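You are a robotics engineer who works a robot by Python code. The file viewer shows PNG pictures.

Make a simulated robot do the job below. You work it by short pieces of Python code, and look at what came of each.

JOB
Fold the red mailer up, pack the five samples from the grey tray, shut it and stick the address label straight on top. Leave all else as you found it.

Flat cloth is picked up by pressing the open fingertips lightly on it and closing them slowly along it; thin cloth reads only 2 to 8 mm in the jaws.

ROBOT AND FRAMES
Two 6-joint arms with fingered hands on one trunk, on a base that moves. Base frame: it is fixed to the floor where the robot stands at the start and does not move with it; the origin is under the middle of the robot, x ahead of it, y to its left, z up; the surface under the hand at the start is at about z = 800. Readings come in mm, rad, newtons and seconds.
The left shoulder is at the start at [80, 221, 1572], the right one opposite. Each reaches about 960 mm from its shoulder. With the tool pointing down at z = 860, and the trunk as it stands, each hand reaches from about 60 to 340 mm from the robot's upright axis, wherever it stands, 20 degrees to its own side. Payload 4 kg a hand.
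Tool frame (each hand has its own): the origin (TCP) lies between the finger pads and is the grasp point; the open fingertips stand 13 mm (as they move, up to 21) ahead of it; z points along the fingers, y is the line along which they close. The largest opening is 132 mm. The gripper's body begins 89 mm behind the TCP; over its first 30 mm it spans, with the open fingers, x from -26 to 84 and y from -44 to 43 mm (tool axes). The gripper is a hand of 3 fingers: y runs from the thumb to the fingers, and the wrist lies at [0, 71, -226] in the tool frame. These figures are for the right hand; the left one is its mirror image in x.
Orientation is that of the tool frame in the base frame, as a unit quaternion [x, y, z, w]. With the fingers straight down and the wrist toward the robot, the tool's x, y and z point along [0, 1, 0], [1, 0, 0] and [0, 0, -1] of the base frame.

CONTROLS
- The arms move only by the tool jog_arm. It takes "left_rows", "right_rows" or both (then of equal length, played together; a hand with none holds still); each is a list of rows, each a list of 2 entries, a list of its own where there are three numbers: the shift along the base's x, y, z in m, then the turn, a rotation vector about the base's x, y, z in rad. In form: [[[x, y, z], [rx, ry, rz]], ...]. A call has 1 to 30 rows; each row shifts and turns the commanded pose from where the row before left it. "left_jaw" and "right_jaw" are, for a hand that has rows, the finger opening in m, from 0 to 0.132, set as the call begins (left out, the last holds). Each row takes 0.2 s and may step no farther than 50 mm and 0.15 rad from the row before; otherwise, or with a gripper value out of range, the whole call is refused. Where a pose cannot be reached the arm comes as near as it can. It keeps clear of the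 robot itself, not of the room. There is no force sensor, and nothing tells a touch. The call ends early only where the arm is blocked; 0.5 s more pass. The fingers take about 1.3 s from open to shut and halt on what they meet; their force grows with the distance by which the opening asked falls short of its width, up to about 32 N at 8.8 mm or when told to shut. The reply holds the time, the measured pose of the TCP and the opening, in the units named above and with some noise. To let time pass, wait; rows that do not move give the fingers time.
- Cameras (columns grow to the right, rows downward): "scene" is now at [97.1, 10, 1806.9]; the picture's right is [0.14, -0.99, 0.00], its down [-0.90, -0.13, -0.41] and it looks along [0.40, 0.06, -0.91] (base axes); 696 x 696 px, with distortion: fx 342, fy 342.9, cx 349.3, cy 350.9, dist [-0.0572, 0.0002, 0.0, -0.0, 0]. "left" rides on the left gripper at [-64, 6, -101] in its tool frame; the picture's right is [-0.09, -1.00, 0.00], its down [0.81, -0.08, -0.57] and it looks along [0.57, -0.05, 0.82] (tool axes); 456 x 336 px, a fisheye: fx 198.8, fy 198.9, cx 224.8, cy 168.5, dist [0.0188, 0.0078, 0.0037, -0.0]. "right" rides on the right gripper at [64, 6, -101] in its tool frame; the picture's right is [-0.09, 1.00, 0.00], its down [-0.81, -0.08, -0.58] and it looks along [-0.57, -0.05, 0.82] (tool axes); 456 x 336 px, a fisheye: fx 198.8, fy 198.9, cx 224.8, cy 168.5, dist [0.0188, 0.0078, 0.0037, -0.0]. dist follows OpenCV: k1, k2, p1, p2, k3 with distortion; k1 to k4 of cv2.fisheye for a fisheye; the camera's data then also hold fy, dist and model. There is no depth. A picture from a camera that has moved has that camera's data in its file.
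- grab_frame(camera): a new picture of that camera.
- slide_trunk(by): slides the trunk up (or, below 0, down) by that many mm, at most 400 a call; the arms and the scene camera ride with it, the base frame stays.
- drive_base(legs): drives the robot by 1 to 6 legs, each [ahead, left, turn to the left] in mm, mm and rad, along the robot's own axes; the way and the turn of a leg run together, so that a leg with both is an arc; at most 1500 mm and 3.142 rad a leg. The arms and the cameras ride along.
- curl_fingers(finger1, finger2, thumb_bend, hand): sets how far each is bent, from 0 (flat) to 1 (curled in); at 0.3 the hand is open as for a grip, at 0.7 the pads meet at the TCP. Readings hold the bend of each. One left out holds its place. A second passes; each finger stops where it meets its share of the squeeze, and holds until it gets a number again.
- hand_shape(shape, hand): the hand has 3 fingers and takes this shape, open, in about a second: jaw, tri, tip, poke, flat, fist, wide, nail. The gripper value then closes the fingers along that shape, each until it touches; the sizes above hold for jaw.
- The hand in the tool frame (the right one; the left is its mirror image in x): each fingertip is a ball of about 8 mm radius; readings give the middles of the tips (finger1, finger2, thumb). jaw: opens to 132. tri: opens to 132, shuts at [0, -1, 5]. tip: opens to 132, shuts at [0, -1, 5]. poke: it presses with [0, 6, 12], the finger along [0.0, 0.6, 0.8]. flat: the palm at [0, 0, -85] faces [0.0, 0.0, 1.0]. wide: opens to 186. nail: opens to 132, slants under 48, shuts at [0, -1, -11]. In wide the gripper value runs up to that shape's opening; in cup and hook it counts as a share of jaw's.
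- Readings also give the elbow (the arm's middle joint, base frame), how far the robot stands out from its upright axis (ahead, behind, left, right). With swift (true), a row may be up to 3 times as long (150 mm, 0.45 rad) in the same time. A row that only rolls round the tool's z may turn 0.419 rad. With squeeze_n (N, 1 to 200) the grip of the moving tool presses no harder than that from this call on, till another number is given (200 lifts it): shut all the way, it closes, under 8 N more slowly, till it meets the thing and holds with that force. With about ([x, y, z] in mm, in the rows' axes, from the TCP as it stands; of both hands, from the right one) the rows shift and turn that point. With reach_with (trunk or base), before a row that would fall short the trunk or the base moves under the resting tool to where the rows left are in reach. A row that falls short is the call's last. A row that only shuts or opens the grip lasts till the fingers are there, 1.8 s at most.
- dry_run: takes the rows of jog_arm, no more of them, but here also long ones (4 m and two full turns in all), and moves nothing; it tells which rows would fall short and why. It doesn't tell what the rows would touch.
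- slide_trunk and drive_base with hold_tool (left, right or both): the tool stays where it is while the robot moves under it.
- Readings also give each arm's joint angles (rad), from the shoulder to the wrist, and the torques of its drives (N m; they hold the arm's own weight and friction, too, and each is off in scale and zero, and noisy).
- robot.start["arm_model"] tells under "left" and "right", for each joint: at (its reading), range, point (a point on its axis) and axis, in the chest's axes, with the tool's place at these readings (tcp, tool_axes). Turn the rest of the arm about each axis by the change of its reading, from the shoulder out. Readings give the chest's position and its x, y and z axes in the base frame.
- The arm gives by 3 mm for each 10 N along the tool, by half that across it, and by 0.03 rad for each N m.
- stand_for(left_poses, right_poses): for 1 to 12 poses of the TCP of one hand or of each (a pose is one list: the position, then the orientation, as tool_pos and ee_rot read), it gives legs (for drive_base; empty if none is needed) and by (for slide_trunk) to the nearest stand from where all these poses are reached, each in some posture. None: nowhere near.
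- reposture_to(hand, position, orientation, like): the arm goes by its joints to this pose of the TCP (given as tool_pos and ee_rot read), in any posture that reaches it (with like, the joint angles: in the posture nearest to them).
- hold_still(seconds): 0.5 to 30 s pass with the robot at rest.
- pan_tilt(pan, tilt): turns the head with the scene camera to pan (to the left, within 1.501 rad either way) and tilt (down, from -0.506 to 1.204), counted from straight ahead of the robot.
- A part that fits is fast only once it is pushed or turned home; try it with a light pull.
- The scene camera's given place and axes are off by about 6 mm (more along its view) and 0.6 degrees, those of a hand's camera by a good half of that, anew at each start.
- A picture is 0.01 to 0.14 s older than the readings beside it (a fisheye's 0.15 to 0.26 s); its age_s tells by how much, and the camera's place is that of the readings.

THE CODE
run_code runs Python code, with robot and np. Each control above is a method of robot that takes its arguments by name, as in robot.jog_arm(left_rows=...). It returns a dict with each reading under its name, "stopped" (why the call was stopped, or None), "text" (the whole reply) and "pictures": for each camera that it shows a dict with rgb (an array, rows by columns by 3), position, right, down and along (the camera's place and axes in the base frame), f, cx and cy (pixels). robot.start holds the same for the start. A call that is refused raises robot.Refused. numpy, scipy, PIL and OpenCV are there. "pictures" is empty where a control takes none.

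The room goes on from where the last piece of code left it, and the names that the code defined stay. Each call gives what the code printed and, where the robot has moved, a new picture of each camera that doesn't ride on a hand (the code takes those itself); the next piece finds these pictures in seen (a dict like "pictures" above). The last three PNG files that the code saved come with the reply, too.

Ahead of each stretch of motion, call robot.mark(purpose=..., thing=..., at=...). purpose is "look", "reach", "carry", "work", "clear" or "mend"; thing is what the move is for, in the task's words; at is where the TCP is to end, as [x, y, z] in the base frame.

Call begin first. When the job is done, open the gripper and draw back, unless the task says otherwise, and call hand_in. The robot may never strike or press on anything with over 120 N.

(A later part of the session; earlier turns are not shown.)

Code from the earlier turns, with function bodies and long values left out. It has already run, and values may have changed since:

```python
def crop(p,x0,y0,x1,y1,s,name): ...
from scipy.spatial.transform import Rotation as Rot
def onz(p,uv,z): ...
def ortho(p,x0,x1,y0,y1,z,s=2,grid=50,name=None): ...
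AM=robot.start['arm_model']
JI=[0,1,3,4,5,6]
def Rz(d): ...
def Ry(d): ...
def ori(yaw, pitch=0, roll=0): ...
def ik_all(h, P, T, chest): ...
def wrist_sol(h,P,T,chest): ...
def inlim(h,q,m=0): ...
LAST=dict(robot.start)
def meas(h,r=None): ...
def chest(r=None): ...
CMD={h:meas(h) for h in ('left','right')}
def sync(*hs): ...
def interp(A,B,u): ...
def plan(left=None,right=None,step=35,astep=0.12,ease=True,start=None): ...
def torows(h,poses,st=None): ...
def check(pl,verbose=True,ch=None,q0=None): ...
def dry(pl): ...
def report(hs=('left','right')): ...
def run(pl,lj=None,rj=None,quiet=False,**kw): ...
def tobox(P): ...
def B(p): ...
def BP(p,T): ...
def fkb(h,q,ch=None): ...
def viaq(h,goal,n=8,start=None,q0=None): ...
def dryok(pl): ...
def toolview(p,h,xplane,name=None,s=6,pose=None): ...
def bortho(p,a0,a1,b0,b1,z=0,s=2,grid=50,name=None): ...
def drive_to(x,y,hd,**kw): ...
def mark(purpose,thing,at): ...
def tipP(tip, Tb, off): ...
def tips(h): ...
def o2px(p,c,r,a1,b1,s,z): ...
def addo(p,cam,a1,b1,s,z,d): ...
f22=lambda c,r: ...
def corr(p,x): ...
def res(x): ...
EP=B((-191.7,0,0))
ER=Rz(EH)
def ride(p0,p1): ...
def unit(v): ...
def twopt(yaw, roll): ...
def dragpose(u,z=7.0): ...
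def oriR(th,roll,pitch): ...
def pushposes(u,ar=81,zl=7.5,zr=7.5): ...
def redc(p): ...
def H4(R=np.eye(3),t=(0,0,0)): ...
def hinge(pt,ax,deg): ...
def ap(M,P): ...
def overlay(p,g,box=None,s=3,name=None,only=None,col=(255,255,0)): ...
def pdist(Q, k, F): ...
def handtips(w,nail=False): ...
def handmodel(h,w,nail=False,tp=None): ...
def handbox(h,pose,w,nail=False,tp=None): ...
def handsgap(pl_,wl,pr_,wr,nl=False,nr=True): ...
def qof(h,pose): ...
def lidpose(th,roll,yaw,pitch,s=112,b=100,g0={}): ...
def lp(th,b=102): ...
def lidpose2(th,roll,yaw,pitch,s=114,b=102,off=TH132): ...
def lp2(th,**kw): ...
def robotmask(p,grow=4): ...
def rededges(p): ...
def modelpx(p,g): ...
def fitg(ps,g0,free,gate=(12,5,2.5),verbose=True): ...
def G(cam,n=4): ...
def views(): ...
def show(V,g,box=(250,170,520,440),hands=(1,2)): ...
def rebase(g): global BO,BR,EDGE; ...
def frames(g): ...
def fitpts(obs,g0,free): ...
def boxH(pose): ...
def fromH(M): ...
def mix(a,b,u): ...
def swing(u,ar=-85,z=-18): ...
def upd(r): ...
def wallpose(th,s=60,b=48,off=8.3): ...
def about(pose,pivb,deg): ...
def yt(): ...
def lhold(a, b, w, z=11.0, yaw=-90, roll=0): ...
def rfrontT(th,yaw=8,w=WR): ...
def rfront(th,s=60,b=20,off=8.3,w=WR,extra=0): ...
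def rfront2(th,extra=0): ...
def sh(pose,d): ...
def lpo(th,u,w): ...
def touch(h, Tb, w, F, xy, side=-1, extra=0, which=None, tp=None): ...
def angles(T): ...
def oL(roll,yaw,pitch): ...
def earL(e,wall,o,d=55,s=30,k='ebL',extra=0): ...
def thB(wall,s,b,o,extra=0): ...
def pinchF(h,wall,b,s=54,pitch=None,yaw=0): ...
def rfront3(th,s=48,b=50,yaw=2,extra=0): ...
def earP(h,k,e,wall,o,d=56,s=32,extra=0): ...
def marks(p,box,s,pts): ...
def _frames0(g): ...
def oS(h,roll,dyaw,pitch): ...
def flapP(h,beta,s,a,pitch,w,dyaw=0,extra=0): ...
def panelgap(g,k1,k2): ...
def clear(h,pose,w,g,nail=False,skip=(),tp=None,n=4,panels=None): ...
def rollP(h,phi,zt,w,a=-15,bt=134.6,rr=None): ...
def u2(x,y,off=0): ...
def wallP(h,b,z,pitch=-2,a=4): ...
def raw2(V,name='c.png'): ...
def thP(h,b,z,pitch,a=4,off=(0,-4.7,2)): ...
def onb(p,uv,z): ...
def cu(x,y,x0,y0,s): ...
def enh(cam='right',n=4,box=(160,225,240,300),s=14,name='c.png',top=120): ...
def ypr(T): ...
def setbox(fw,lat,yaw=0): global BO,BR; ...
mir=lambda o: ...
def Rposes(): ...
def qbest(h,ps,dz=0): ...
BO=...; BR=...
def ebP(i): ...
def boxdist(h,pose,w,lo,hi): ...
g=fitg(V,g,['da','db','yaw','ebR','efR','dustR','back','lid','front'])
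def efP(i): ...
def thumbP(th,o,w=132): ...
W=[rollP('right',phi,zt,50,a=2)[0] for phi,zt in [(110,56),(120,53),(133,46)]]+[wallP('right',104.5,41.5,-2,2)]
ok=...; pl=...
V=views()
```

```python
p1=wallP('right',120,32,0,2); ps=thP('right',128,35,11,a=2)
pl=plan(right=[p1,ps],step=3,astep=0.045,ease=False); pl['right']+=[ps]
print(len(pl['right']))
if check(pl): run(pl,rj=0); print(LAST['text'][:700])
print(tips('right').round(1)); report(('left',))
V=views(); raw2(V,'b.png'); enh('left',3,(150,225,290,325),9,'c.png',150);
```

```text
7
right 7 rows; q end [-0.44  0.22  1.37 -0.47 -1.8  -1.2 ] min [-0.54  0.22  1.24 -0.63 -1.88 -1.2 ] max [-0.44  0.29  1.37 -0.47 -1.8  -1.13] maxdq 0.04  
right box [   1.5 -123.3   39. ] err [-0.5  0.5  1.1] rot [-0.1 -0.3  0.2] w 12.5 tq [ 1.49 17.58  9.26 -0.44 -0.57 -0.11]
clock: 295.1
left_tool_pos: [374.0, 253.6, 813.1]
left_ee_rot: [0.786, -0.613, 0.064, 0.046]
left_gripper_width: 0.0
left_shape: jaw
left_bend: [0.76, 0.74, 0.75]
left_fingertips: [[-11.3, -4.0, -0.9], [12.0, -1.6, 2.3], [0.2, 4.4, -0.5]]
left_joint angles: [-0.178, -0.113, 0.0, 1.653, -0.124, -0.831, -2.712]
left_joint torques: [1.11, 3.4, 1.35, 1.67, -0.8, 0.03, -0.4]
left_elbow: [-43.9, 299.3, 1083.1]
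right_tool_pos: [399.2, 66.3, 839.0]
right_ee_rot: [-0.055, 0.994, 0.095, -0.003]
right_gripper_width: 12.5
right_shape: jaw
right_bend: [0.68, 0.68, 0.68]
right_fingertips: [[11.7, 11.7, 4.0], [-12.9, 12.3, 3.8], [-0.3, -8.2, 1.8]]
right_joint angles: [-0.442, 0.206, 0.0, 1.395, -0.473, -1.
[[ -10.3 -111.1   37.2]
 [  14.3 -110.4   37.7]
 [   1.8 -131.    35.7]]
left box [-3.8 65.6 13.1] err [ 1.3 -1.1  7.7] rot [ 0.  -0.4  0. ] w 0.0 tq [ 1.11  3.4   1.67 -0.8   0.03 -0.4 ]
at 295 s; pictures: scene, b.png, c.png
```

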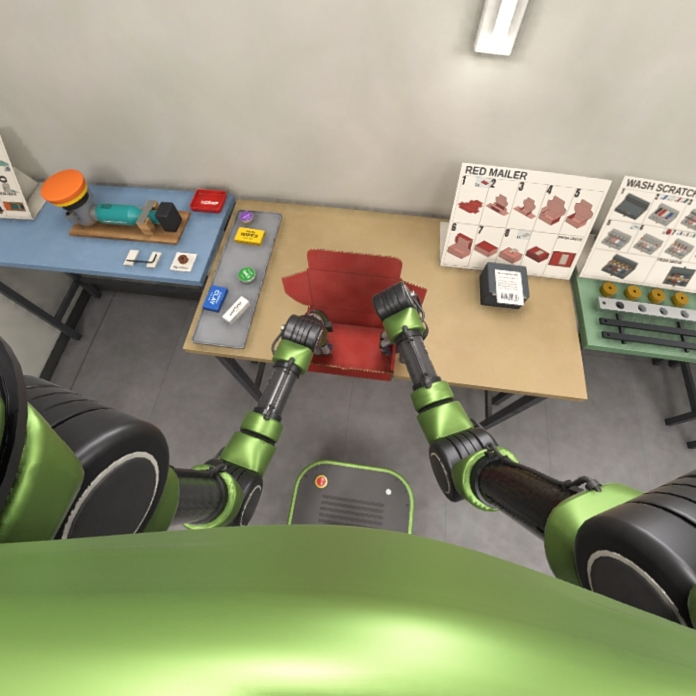

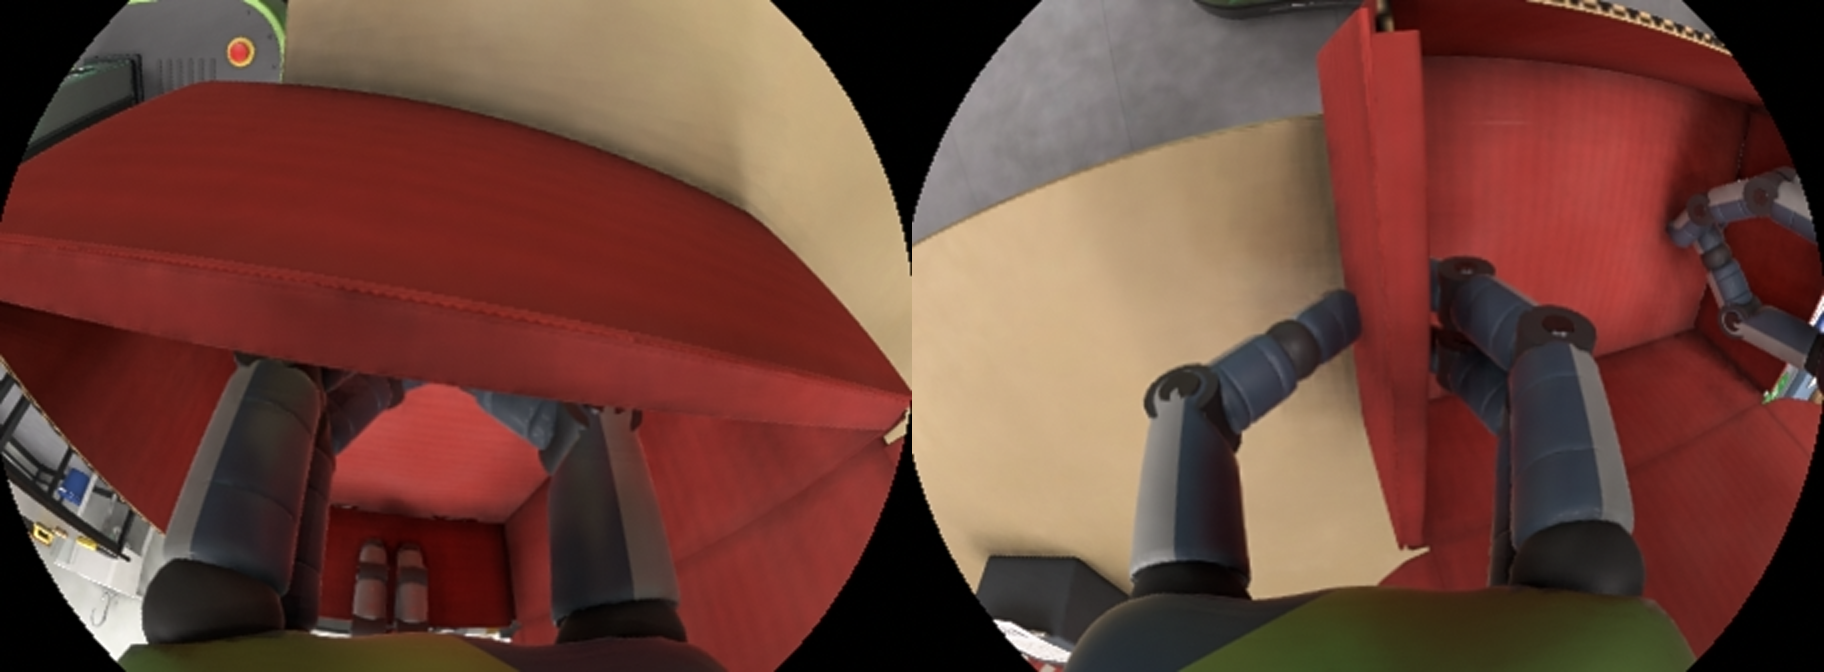

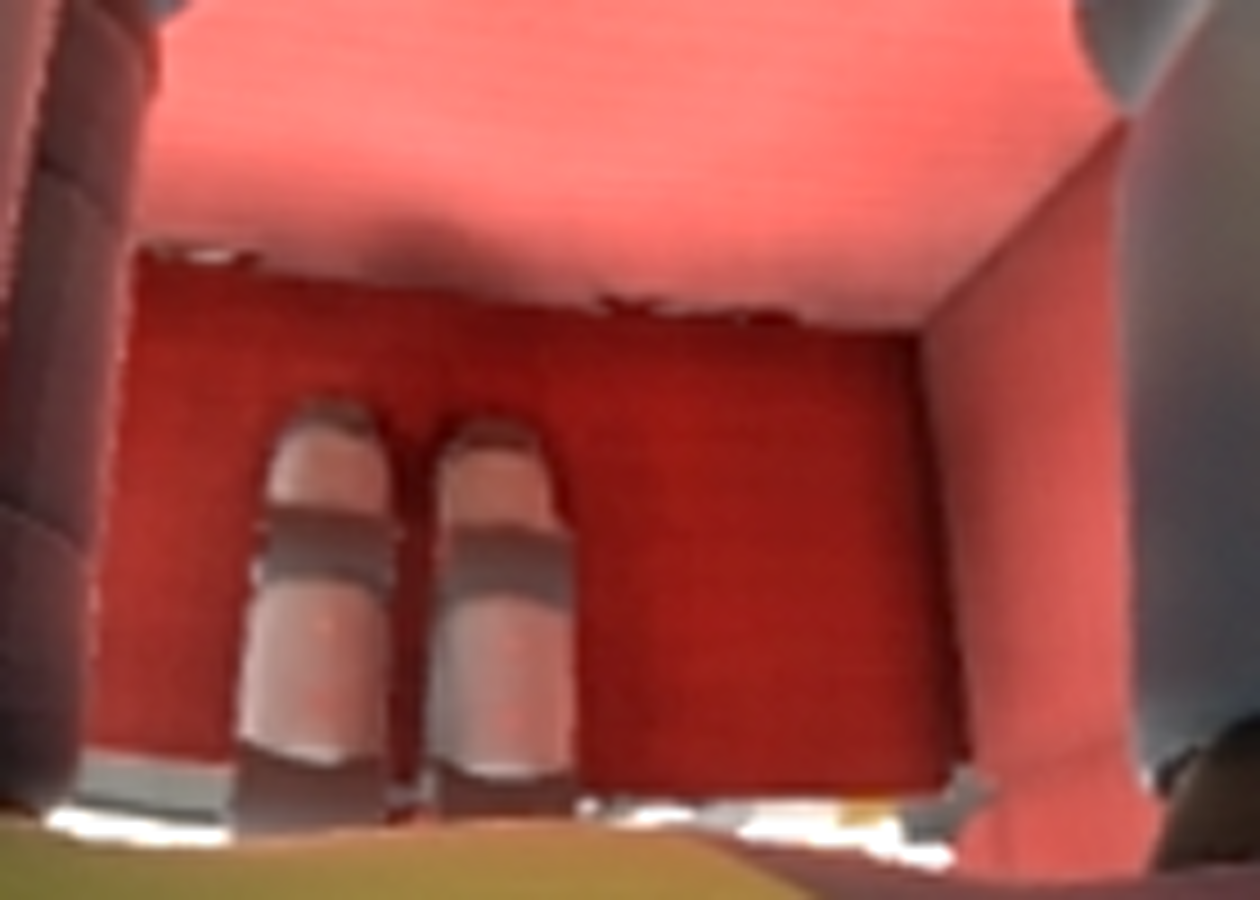

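```python
ps=thP('right',128,26.5,-2,a=2)
mark('work','press the right inner wall down into its slots',ps[0])
pl=plan(right=[ps],step=10,astep=0.06)
if check(pl): run(pl); print([l for l in LAST['text'].split('\n') if ':' not in l or 'click' in l], len(LAST['text'].split('\n')))
print(tips('right').round(1)); report(('left',))
V=views(); raw2(V,'b.png'); enh('left',3,(150,225,290,325),9,'c.png',150);
```

```text
right 5 rows; q end [-0.54  0.3   1.2  -0.65 -1.86 -1.11] min [-0.54  0.23  1.2  -0.65 -1.86 -1.19] max [-0.45  0.3   1.36 -0.49 -1.81 -1.11] maxdq 0.05  
right box [   3.  -121.5   35.6] err [1.  1.7 7.3] rot [ 0.6 -0.5  0.2] w 13.7 tq [ 0.91 10.05  3.87  0.16  0.3   0.24]
[] 26
[[  -8.7 -110.8   32.2]
 [  14.4 -110.8   32.3]
 [   2.6 -130.7   34.3]]
left box [-4.2 65.7 12.9] err [ 0.8 -1.   7.5] rot [ 0.  -0.5 -0.1] w 0.0 tq [ 1.5   2.75  0.55 -0.72 -0.2  -0.4 ]
at 296 s; pictures: scene, b.png, c.png
```

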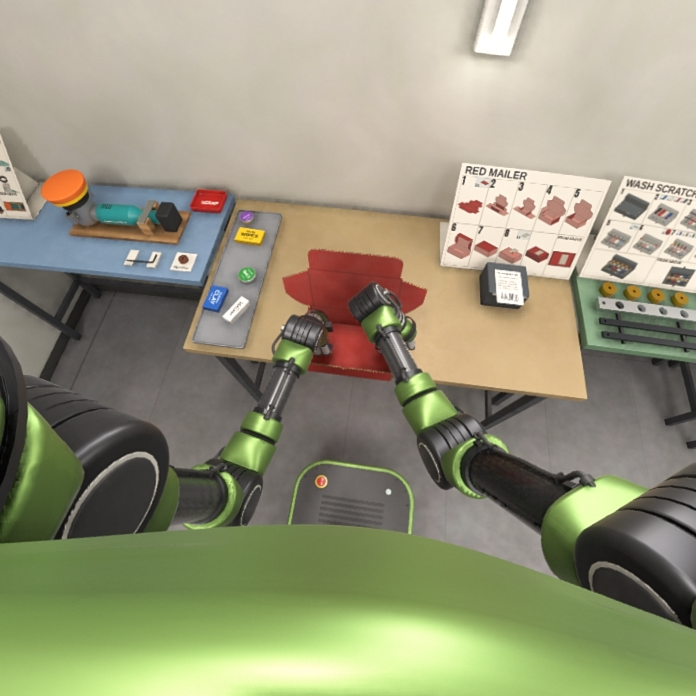

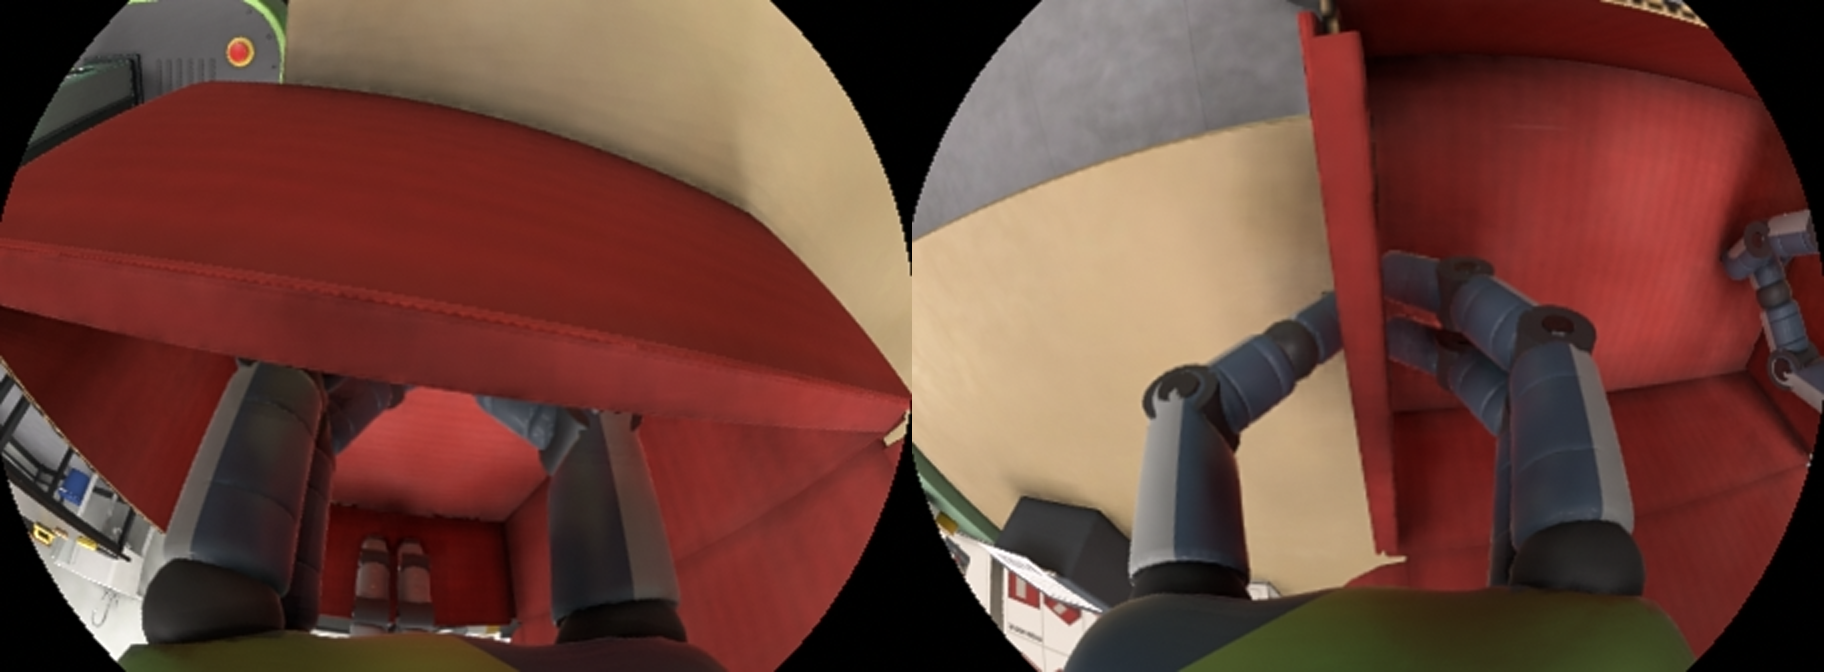

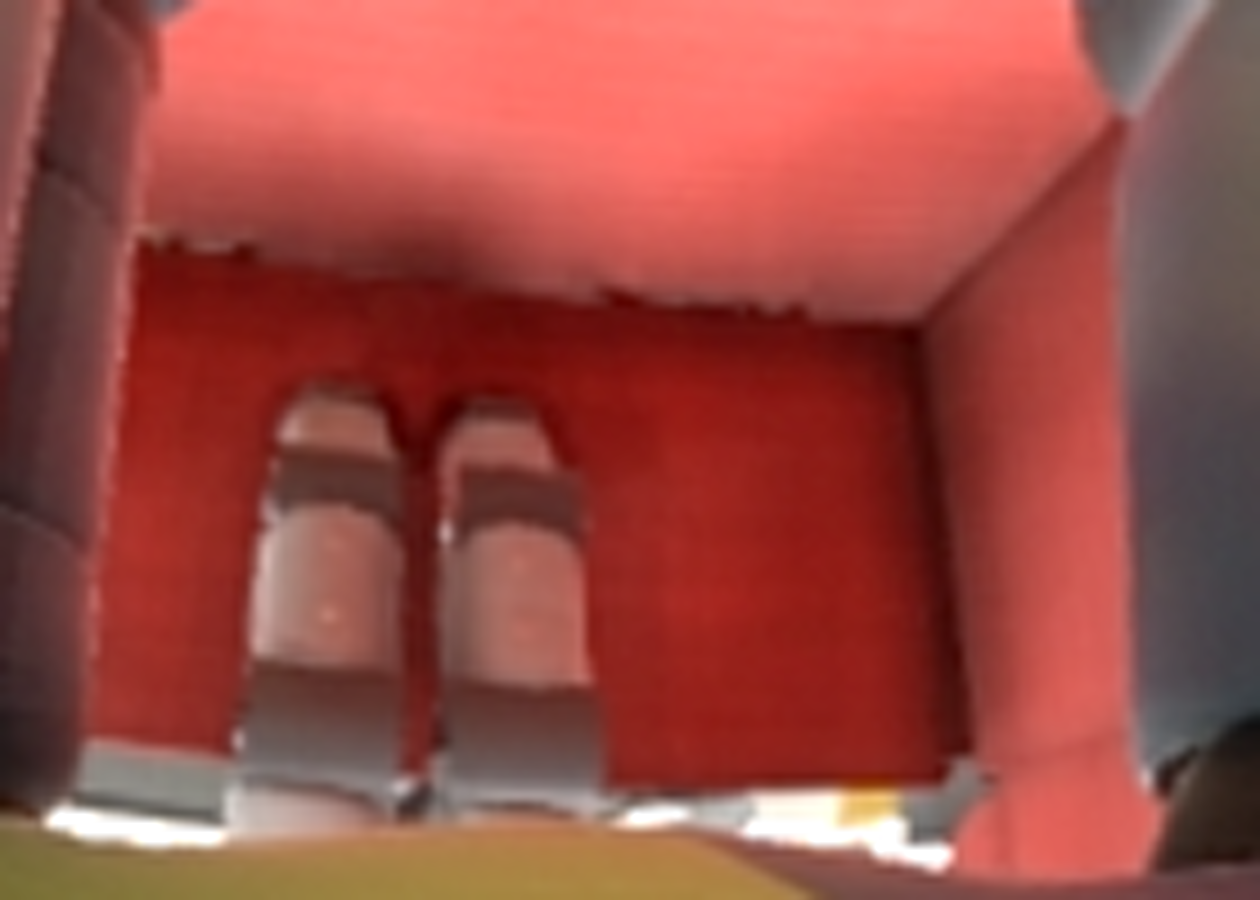

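```python
S0=G('scene',6)
ortho(S0,300,860,440,740,820,2.2,50,'a.png')
crop(S0,185,200,295,355,8,'b.png');
```

```text
at 296 s; pictures: a.png, b.png
```

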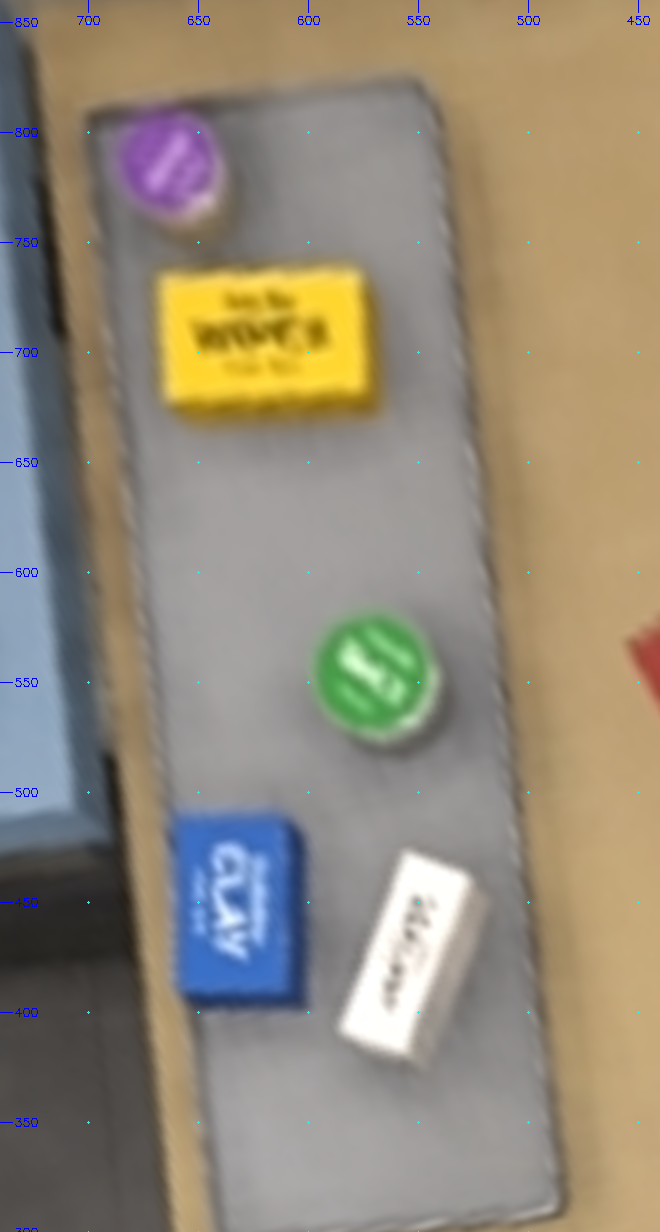

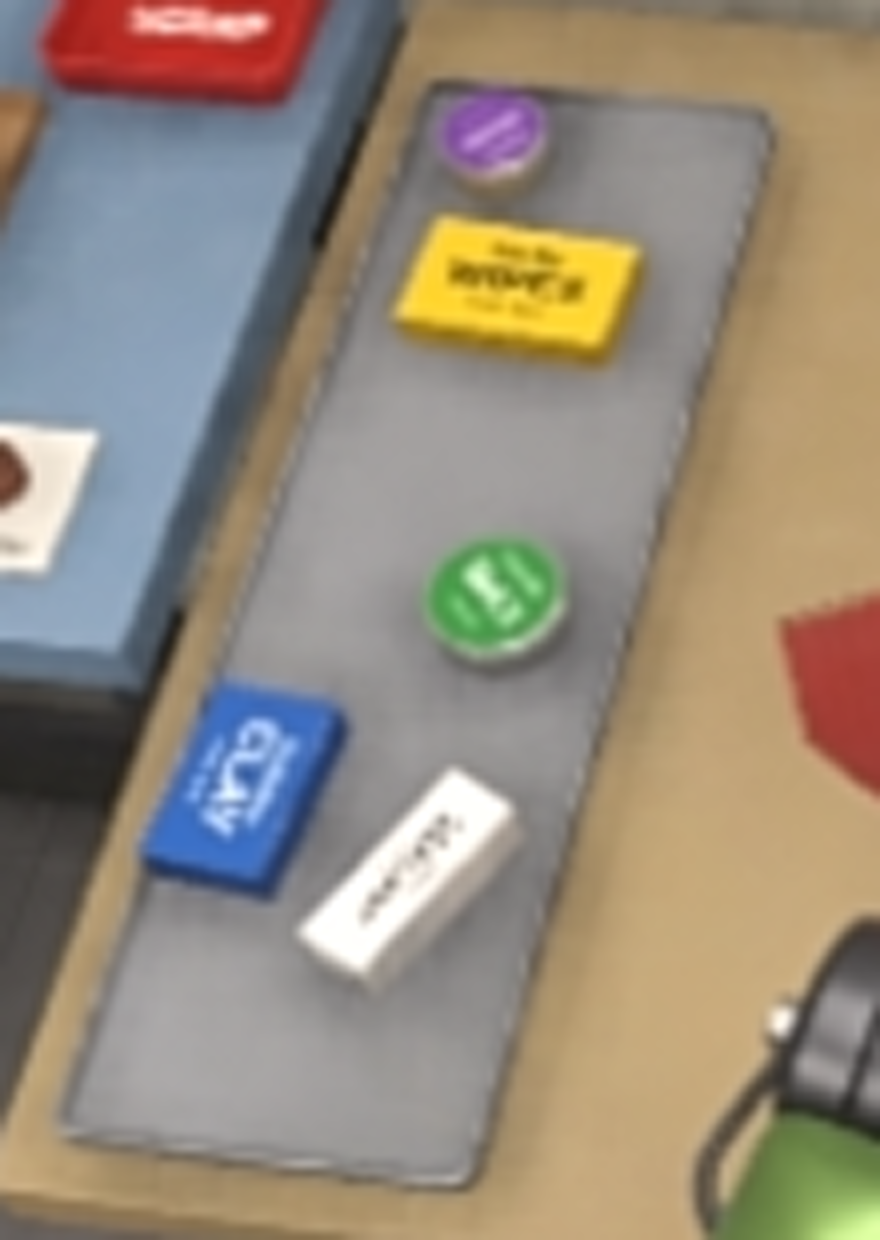

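```python
RB=np.array([-98.5,70.2,0.])
rel=lambda P:((np.asarray(P,float)-RB)@ER).round(0)
for z in (150,250,350): print(z,[rel(onz(S0,uv,z)) for uv in [(352,463),(290,510),(412,510)]])
print('leg L',[rel(onz(S0,uv,0)) for uv in [(245,386),(262,363)]],'leg R',[rel(onz(S0,uv,0)) for uv in [(475,431),(487,420)]])
print('cam',rel(S0['position']), robot.start['text'][:1500])
crop(S0,170,330,600,560,3,'a.png')
for nm,P in dict(purple=(785,662,820),wipes=(706,621,815),wax=(553,570,815),clay=(449,636,815),seal=(428,555,815),label=(620,-235,880)).items(): print(nm,rel(P))
```

```text
150 [array([252.,  27., 150.]), array([ 28., 257., 150.]), array([  99., -246.,  150.])]
250 [array([242.,  26., 250.]), array([ 32., 241., 250.]), array([  99., -229.,  250.])]
350 [array([231.,  25., 350.]), array([ 36., 225., 350.]), array([  98., -213.,  350.])]
leg L [array([571., 637.,   0.]), array([710., 580.,   0.])] leg R [array([ 501., -556.,    0.]), array([ 565., -617.,    0.])]
cam [  90.   10. 1699.] clock: 0.0
left_tool_pos: [443.2, 592.4, 970.8]
left_ee_rot: [0.707, 0.707, 0.0, 0.0]
left_gripper_width: 132.1
left_shape: jaw
left_bend: [0.3, 0.3, 0.3]
left_fingertips: [[-12.3, 74.3, 5.1], [11.1, 75.2, 5.0], [-0.4, -75.0, 4.1]]
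left_joint angles: [0.714, 0.565, 0.0, 0.89, -0.473, -1.976, -0.785]
left_joint torques: [1.09, 17.15, 1.15, 5.28, -0.45, -0.39, -0.05]
left_elbow: [258.4, 373.7, 1275.4]
right_tool_pos: [601.9, -332.4, 971.4]
right_ee_rot: [0.708, 0.706, -0.001, -0.001]
right_gripper_width: 131.9
right_shape: jaw
right_bend: [0.3, 0.3, 0.3]
right_fingertips: [[12.2, 74.3, 5.0], [-12.5, 74.0, 5.5], [-0.5, -75.5, 4.4]]
right_joint angles: [0.188, 0.719, 0.0, 0.618, -0.133, -2.021, -0.202]
right_joint torques: [0.99, 27.45, 0.67, 8.07, 0.03, -0.53, 0.08]
right_elbow: [350.2, -276.1, 1316.3]
trunk travel left (down, up): [-825.0, 15.0]
robot x, y, heading: [1.1, 1.3, -0.004]
stands out: [733.0, 290.0, 649.0, 378.0]
chest position: [4.7, 0.8, 1573.9]
chest axes: [[1.0, 0.0, -0.0031], [0.0, 1.0, -0.0007], [0.0031, 0.0007, 1.0]]
head pan, tilt: [0.141, 1.148]
purple [940. 497. 820.]
wipes [857. 464. 815.]
wax [700. 430. 815.]
clay [603. 506. 815.]
seal [574. 428. 815.]
label [ 683. -378.  880.]
at 296 s; pictures: a.png
```

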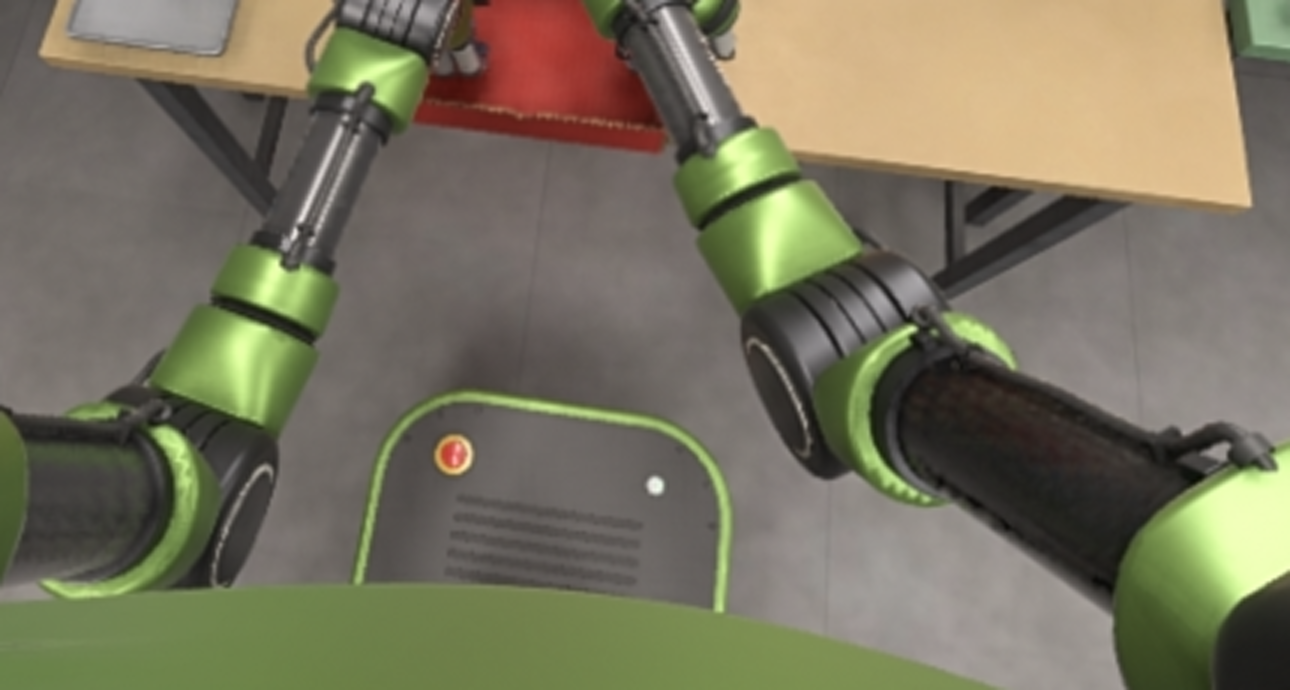

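```python
def chest_at(fw,lat,z,hd=0):
    C=ER@Rz(hd); p=RB+ER@np.array([fw,lat,0])+C@np.array([2,-2,0]); p[2]=z; return p,C
def qat(h,ps,ch):
    so=wrist_sol(h,*ps,ch)
    if not so: return 'far'
    ok=[s for s in so if inlim(h,s)]
    s=min(ok or so,key=lambda s:abs(s[4])); return str(s[JI].round(2))+('' if ok else ' LIM')
print(np.array(AM['left']['range'])[JI].T)
SP=dict(purple=(785,662,820),wipes=(706,621,815),wax=(553,570,815),clay=(449,636,815),seal=(428,555,815))
BOs,BRs=BO.copy(),BR.copy()
for fw,lat,z in [(180,190,1400),(200,200,1460)]:
    ch=chest_at(fw,lat,z); print('---',fw,lat,z)
    for nm,P in SP.items():
        for rol,yaw in [(0,-90),(15,-90),(0,-175)]:
            T=oL(-rol,yaw,0); print(nm,rol,yaw,qat('left',(np.array(P,float),T),ch),'|',qat('left',(np.array(P,float)+[0,0,110],T),ch))
    setbox(603,170)
    for yaw,a,b in [(-90,20,0),(-90,-40,0),(-179,0,75),(-179,0,-75)]:
        print('place',yaw,a,b,qat('left',BP((a,b,18),ori(yaw)),ch),'|',qat('left',BP((a,b,125),ori(yaw)),ch))
BO,BR=BOs.copy(),BRs.copy()
print(oL(-15,-90,0)[:,2])
```

```text
[[-1.87 -1.15  0.03 -2.86 -2.01 -3.  ]
 [ 1.87  2.16  2.57  2.86  2.01  3.  ]]
--- 180 190 1400
purple 0 -90 far | [ 0.03  1.05  0.36 -0.71 -1.36 -1.57]
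purple 15 -90 far | far
purple 0 -175 [ 0.15  0.81  0.5   0.18 -0.63  2.87] | [ 0.15  0.71  1.    0.12 -1.03  2.95]
wipes 0 -90 [-0.02  0.66  0.76 -0.71 -1.41 -1.54] | [-0.02  0.62  1.15 -0.7  -1.67 -1.76]
wipes 15 -90 far | [-0.03  0.86  0.69 -0.72 -1.71 -1.79]
wipes 0 -175 [ 0.11  0.43  1.15  0.1  -0.89  2.98] | [ 0.11  0.44  1.45  0.09 -1.2   3.01] LIM
wax 0 -90 [-0.11  0.15  1.54 -0.7  -1.67 -1.65] | [-0.11  0.2   1.81 -0.75 -1.91 -1.86]
wax 15 -90 [-0.11  0.31  1.3  -0.72 -1.81 -1.76] | [-0.11  0.34  1.58 -0.8  -2.03 -1.99] LIM
wax 0 -175 [ 0.06 -0.03  1.75  0.06 -1.03  3.05] LIM | [ 0.06  0.03  2.01  0.05 -1.35  3.07] LIM
clay 0 -90 [ 0.08 -0.11  1.84 -0.68 -1.58 -1.81] | [ 0.08 -0.05  2.11 -0.71 -1.83 -2.03]
clay 15 -90 [ 0.05  0.04  1.66 -0.74 -1.76 -1.95] | [ 0.05  0.09  1.92 -0.81 -1.99 -2.18]
clay 0 -175 [ 0.35 -0.24  1.96  0.26 -1.07  2.73] | [ 0.35 -0.18  2.23  0.23 -1.4   2.82]
seal 0 -90 [-0.16 -0.18  1.91 -0.71 -1.73 -1.63] | [-0.16 -0.12  2.18 -0.77 -1.97 -1.86]
seal 15 -90 [-0.15 -0.03  1.73 -0.73 -1.9  -1.79] | [-0.15  0.02  2.   -0.84 -2.13 -2.05] LIM
seal 0 -175 [ 0.08 -0.36  2.06  0.08 -1.    3.02] LIM | [ 0.08 -0.31  2.34  0.07 -1.34  3.05] LIM
place -90 20 0 [-0.7   0.26  1.4  -0.59 -2.08 -1.05] LIM | [-0.7   0.3   1.66 -0.73 -2.32 -1.28] LIM
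place -90 -40 0 [-0.79  0.14  1.57 -0.57 -2.16 -0.99] LIM | [-0.79  0.19  1.82 -0.73 -2.4  -1.24] LIM
place -179 0 75 [-0.54 -0.16  1.9  -0.38 -1.15 -2.53] | [-0.54 -0.1   2.16 -0.35 -1.45 -2.65]
place -179 0 -75 [-0.85  0.09  1.62 -0.54 -1.27 -2.23] | [-0.85  0.15  1.87 -0.51 -1.53 -2.38]
--- 200 200 1460
purple 0 -90 far | far
purple 15 -90 far | far
purple 0 -175 far | [ 0.13  0.64  0.96  0.12 -0.91  2.95]
wipes 0 -90 [-0.04  0.67  0.55 -0.74 -1.27 -1.39] | [-0.04  0.55  1.1  -0.7  -1.59 -1.67]
wipes 15 -90 far | [-0.05  0.81  0.61 -0.71 -1.62 -1.69]
wipes 0 -175 [ 0.09  0.39  1.03  0.11 -0.73  2.98] | [ 0.09  0.36  1.4   0.08 -1.07  3.02] LIM
wax 0 -90 [-0.14  0.11  1.42 -0.7  -1.56 -1.52] | [-0.14  0.11  1.74 -0.72 -1.81 -1.73]
wax 15 -90 [-0.14  0.29  1.16 -0.69 -1.7  -1.64] | [-0.14  0.26  1.51 -0.75 -1.95 -1.86]
wax 0 -175 [ 0.04 -0.08  1.63  0.05 -0.86  3.07] LIM | [ 0.04 -0.06  1.94  0.04 -1.18  3.09] LIM
clay 0 -90 [ 0.06 -0.16  1.71 -0.69 -1.46 -1.68] | [ 0.06 -0.15  2.03 -0.69 -1.7  -1.89]
clay 15 -90 [ 0.03 -0.01  1.53 -0.73 -1.65 -1.81] | [ 0.03 -0.    1.85 -0.77 -1.89 -2.04]
clay 0 -175 [ 0.34 -0.29  1.82  0.29 -0.89  2.68] | [ 0.34 -0.29  2.14  0.24 -1.2   2.78]
seal 0 -90 [-0.21 -0.22  1.77 -0.69 -1.62 -1.48] | [-0.21 -0.22  2.08 -0.73 -1.86 -1.69]
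seal 15 -90 [-0.19 -0.07  1.6  -0.69 -1.8  -1.65] | [-0.19 -0.06  1.92 -0.77 -2.04 -1.88] LIM
seal 0 -175 [ 0.05 -0.41  1.91  0.06 -0.81  3.05] LIM | [ 0.05 -0.41  2.23  0.05 -1.13  3.07] LIM
place -90 20 0 [-0.75  0.26  1.24 -0.53 -1.96 -0.91] | [-0.75  0.25  1.56 -0.63 -2.22 -1.11] LIM
place -90 -40 0 [-0.84  0.13  1.4  -0.5  -2.04 -0.84] LIM | [-0.84  0.13  1.71 -0.61 -2.3  -1.04] LIM
place -179 0 75 [-0.6  -0.19  1.75 -0.45 -1.01 -2.39] | [-0.6  -0.18  2.05 -0.4  -1.3  -2.53]
place -179 0 -75 [-0.91  0.09  1.45 -0.59 -1.15 -2.08] | [-0.91  0.09  1.76 -0.54 -1.41 -2.25]
[-0.26  0.   -0.97]
at 296 s; pictures: none, as the robot has not moved
```

```python
def lean(T,deg,hd=6): return Rz(hd)@Ry(-deg)@Rz(-hd)@T
for fw,lat,z in [(250,40,1440),(270,60,1460)]:
    ch=chest_at(fw,lat,z); print('---',fw,lat,z)
    for nm,yaw,ln in [('purple',-140,15),('purple',-100,20),('wipes',-89,12),('wax',-135,0),('clay',-90,10),('seal',-110,10)]:
        P=np.array(SP[nm],float); T=lean(ori(yaw),ln,yaw+90 if nm in('wipes','clay','seal') else 20); print(nm,yaw,ln,qat('left',(P,T),ch),'|',qat('left',(P+[0,0,70],T),ch))
    setbox(493+fw,70+lat)
    for yaw,ln,a,b,z_ in [(-90,12,0,0,18),(-90,10,0,26,38),(-90,10,0,-37,42),(-179,0,0,75,18),(-179,0,0,-75,22)]:
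        T=oL(ln,yaw,0); print('place',yaw,a,b,qat('left',BP((a,b,z_),T),ch),'|',qat('left',BP((a,b,105),T),ch))
BO,BR=BOs.copy(),BRs.copy()
def tuckP(h,lid,t,s=42,dep=16,back=None,dyaw=0):
    sb=1 if h=='left' else -1
    F=frames({'back':g['back'] if back is None else back,'lid':lid,'tuck':t})['tuck']
    y=-F[:3,2]; z=np.array([0,-sb,0.]); T=np.array([np.cross(y,z),y,z]).T
    T=Rot.from_rotvec(y*np.radians(dyaw)).as_matrix()@T
    return tipP(ap(F,(313.5+s,sb*(109-dep),1.5)),T,(0,0,4.0))
print('--- tuck'); ch=chest()
for t in (0,30,60,90,112):
    ps=tuckP('right',2,t); print(t,tobox(ps[0]).round(0),qat('right',ps,ch),clear('right',ps,3,{**g,'lid':2,'tuck':t,'outR':90,'stripR':90,'inR':90},n=3,panels=['lid','dustR','back']),handsgap(CMD['left'],0,ps,3,nr=False))
```

```text
--- 250 40 1440
purple -140 15 [ 0.36  0.47  0.9  -0.31 -0.45 -2.66] | [ 0.36  0.43  1.18 -0.21 -0.68 -2.77]
purple -100 20 [ 0.29  0.51  0.83 -0.85 -0.79 -1.57] | [ 0.29  0.46  1.13 -0.71 -0.96 -1.79]
wipes -89 12 [ 0.29  0.33  1.16 -0.65 -1.12 -1.69] | [ 0.29  0.32  1.39 -0.6  -1.29 -1.82]
wax -135 0 [ 0.38 -0.11  1.72 -0.24 -0.95 -2.77] | [ 0.38 -0.1   1.92 -0.21 -1.15 -2.82]
clay -90 10 [ 0.67 -0.24  1.83 -0.45 -1.02 -2.16] | [ 0.67 -0.23  2.03 -0.4  -1.2  -2.25]
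seal -110 10 [ 0.6  -0.43  1.98 -0.27 -0.87 -2.46] | [ 0.6  -0.44  2.18 -0.23 -1.07 -2.52]
place -90 0 0 [-0.54  0.13  1.45 -0.7  -1.77 -1.03] | [-0.54  0.13  1.7  -0.75 -1.96 -1.21]
place -90 0 26 [-0.47  0.11  1.54 -0.71 -1.81 -1.15] | [-0.47  0.12  1.72 -0.75 -1.95 -1.28]
place -90 0 -37 [-0.6   0.2   1.43 -0.69 -1.87 -1.04] | [-0.6   0.2   1.61 -0.73 -2.01 -1.17] LIM
place -179 0 75 [-0.21 -0.08  1.7  -0.18 -0.95 -2.86] | [-0.21 -0.06  1.94 -0.16 -1.2  -2.91]
place -179 0 -75 [-0.58  0.08  1.54 -0.43 -1.05 -2.44] | [-0.58  0.09  1.76 -0.38 -1.27 -2.54]
--- 270 60 1460
purple -140 15 [ 0.33  0.4   0.96 -0.36 -0.44 -2.6 ] | [ 0.33  0.35  1.24 -0.25 -0.67 -2.73]
purple -100 20 [ 0.26  0.44  0.89 -0.88 -0.79 -1.53] | [ 0.26  0.38  1.19 -0.73 -0.96 -1.76]
wipes -89 12 [ 0.26  0.27  1.2  -0.66 -1.11 -1.64] | [ 0.26  0.24  1.43 -0.61 -1.28 -1.78]
wax -135 0 [ 0.35 -0.17  1.72 -0.27 -0.9  -2.71] | [ 0.35 -0.17  1.93 -0.24 -1.1  -2.77]
clay -90 10 [ 0.66 -0.3   1.82 -0.47 -0.96 -2.11] | [ 0.66 -0.31  2.04 -0.42 -1.14 -2.21]
seal -110 10 [ 0.57 -0.5   1.96 -0.31 -0.8  -2.39] | [ 0.57 -0.52  2.17 -0.27 -0.99 -2.46]
place -90 0 0 [-0.54  0.14  1.38 -0.69 -1.72 -0.99] | [-0.54  0.13  1.64 -0.74 -1.92 -1.17]
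place -90 0 26 [-0.47  0.11  1.47 -0.7  -1.76 -1.11] | [-0.47  0.11  1.67 -0.73 -1.91 -1.24]
place -90 0 -37 [-0.6   0.2   1.37 -0.67 -1.83 -1.  ] | [-0.6   0.2   1.56 -0.72 -1.97 -1.13]
place -179 0 75 [-0.21 -0.07  1.64 -0.19 -0.89 -2.84] | [-0.21 -0.07  1.89 -0.16 -1.14 -2.9 ]
place -179 0 -75 [-0.58  0.08  1.47 -0.44 -1.   -2.41] | [-0.58  0.08  1.71 -0.39 -1.22 -2.52]
--- tuck
0 [ 95. -97. 277.] [ 0.05  0.66  0.68  1.4  -2.31 -0.25] LIM [('lid/f2tip', 21.7), ('dustR/f2tip', 33.1), ('back/f2tip', 178.0)] (186, 'wrist', 'thtip')
30 [ 73. -97. 272.] [ 0.05  0.5   1.04  1.17 -2.22 -0.65] LIM [('lid/f2tip', 22.1), ('dustR/f2tip', 34.3), ('back/thmid', 169.9)] (171, 'wrist', 'thtip')
60 [ 57. -97. 257.] [ 0.06  0.37  1.29  0.97 -2.02 -1.08] LIM [('lid/f2tip', 22.5), ('dustR/f2tip', 33.7), ('back/thmid', 140.5)] (162, 'wrist', 'thtip')
90 [ 51. -97. 236.] [ 0.06  0.24  1.43  0.88 -1.72 -1.49] [('lid/f2tip', 22.7), ('dustR/palm', 25.8), ('back/thmid', 109.7)] (154, 'wrist', 'f1tip')
112 [ 53. -97. 221.] [ 0.07  0.18  1.47  0.9  -1.46 -1.82] [('dustR/thmid', 11.8), ('lid/thmid', 16.5), ('back/thmid', 92.0)] (153, 'wrist', 'f1tip')
at 296 s; pictures: none, as the robot has not moved
```

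```python
g.update(outR=90,stripR=90,inR=90,efR=90,ebR=90,da=1.0,db=0.3,yaw=0.6)
mark('carry','slide the mailer fully onto the table, within reach of the tray',CMD['right'][0]+ER@np.array([270,60,0]))
pl=plan(left=[sh(CMD['left'],(0,0,17))],right=[sh(CMD['right'],(0.5,1.0,6.5))],step=10)
run(pl)
r0=dict(LAST); m0={h:meas(h) for h in CMD}
r=upd(robot.drive_base(legs=[[270,60,0]])); print(r['stopped'],r['robot x, y, heading'],r['clock'])
def ride(r0,r1):
    # move the commanded poses (and the box frame, if asked) with the base
    x0,y0,h0=r0['robot x, y, heading']; x1,y1,h1=r1['robot x, y, heading']; Rr=Rz(np.degrees(h1-h0))
    f=lambda P:np.array([x1,y1,0])+Rr@(P-np.array([x0,y0,0])); return f,Rr
f,Rr=ride(r0,r)
for h in CMD: CMD[h]=(f(CMD[h][0]),Rr@CMD[h][1])
BO=f(BO); BR=Rr@BR; report(); EDGE=float(-((BO-EP)@ER)[0])
V=views(); g=fitg(V,g,['da','db','yaw','back','lid']); show(V,g,(220,170,490,440))
```

```text
left box [-4.2 67.  22.4] err [ 0.9  0.3 -0. ] rot [-0.2 -0.  -0.1] w 0.0 tq [ 0.32  6.7   6.86 -0.28  0.32 -0.09]
right box [   1.3 -121.1   36.8] err [-1.2  1.2  2. ] rot [ 0.2 -0.   0.2] w 13.1 tq [ 0.37 16.23  7.78 -0.12 -0.09  0.1 ]
None [166.3, 160.7, 0.108] 300.5
left box [-5.9 67.8 22.2] err [-0.8  1.1 -0.2] rot [-0.2 -0.1  0.3] w 0.0 tq [ 0.22  7.36  6.96 -0.37  0.39 -0.06]
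right box [   1.7 -120.    37.1] err [-0.8  2.2  2.3] rot [ 0.2 -0.1  0.6] w 13.1 tq [ 1.07 16.22  7.33 -0.27 -0.36  0.08]
{'da': -3.0, 'db': 1.7, 'yaw': 1.7, 'back': 81.9, 'lid': 7.2} n [239, 460, 234] of [429, 494, 270] rms 0.64
at 301 s; pictures: scene, a.png, b.png
```

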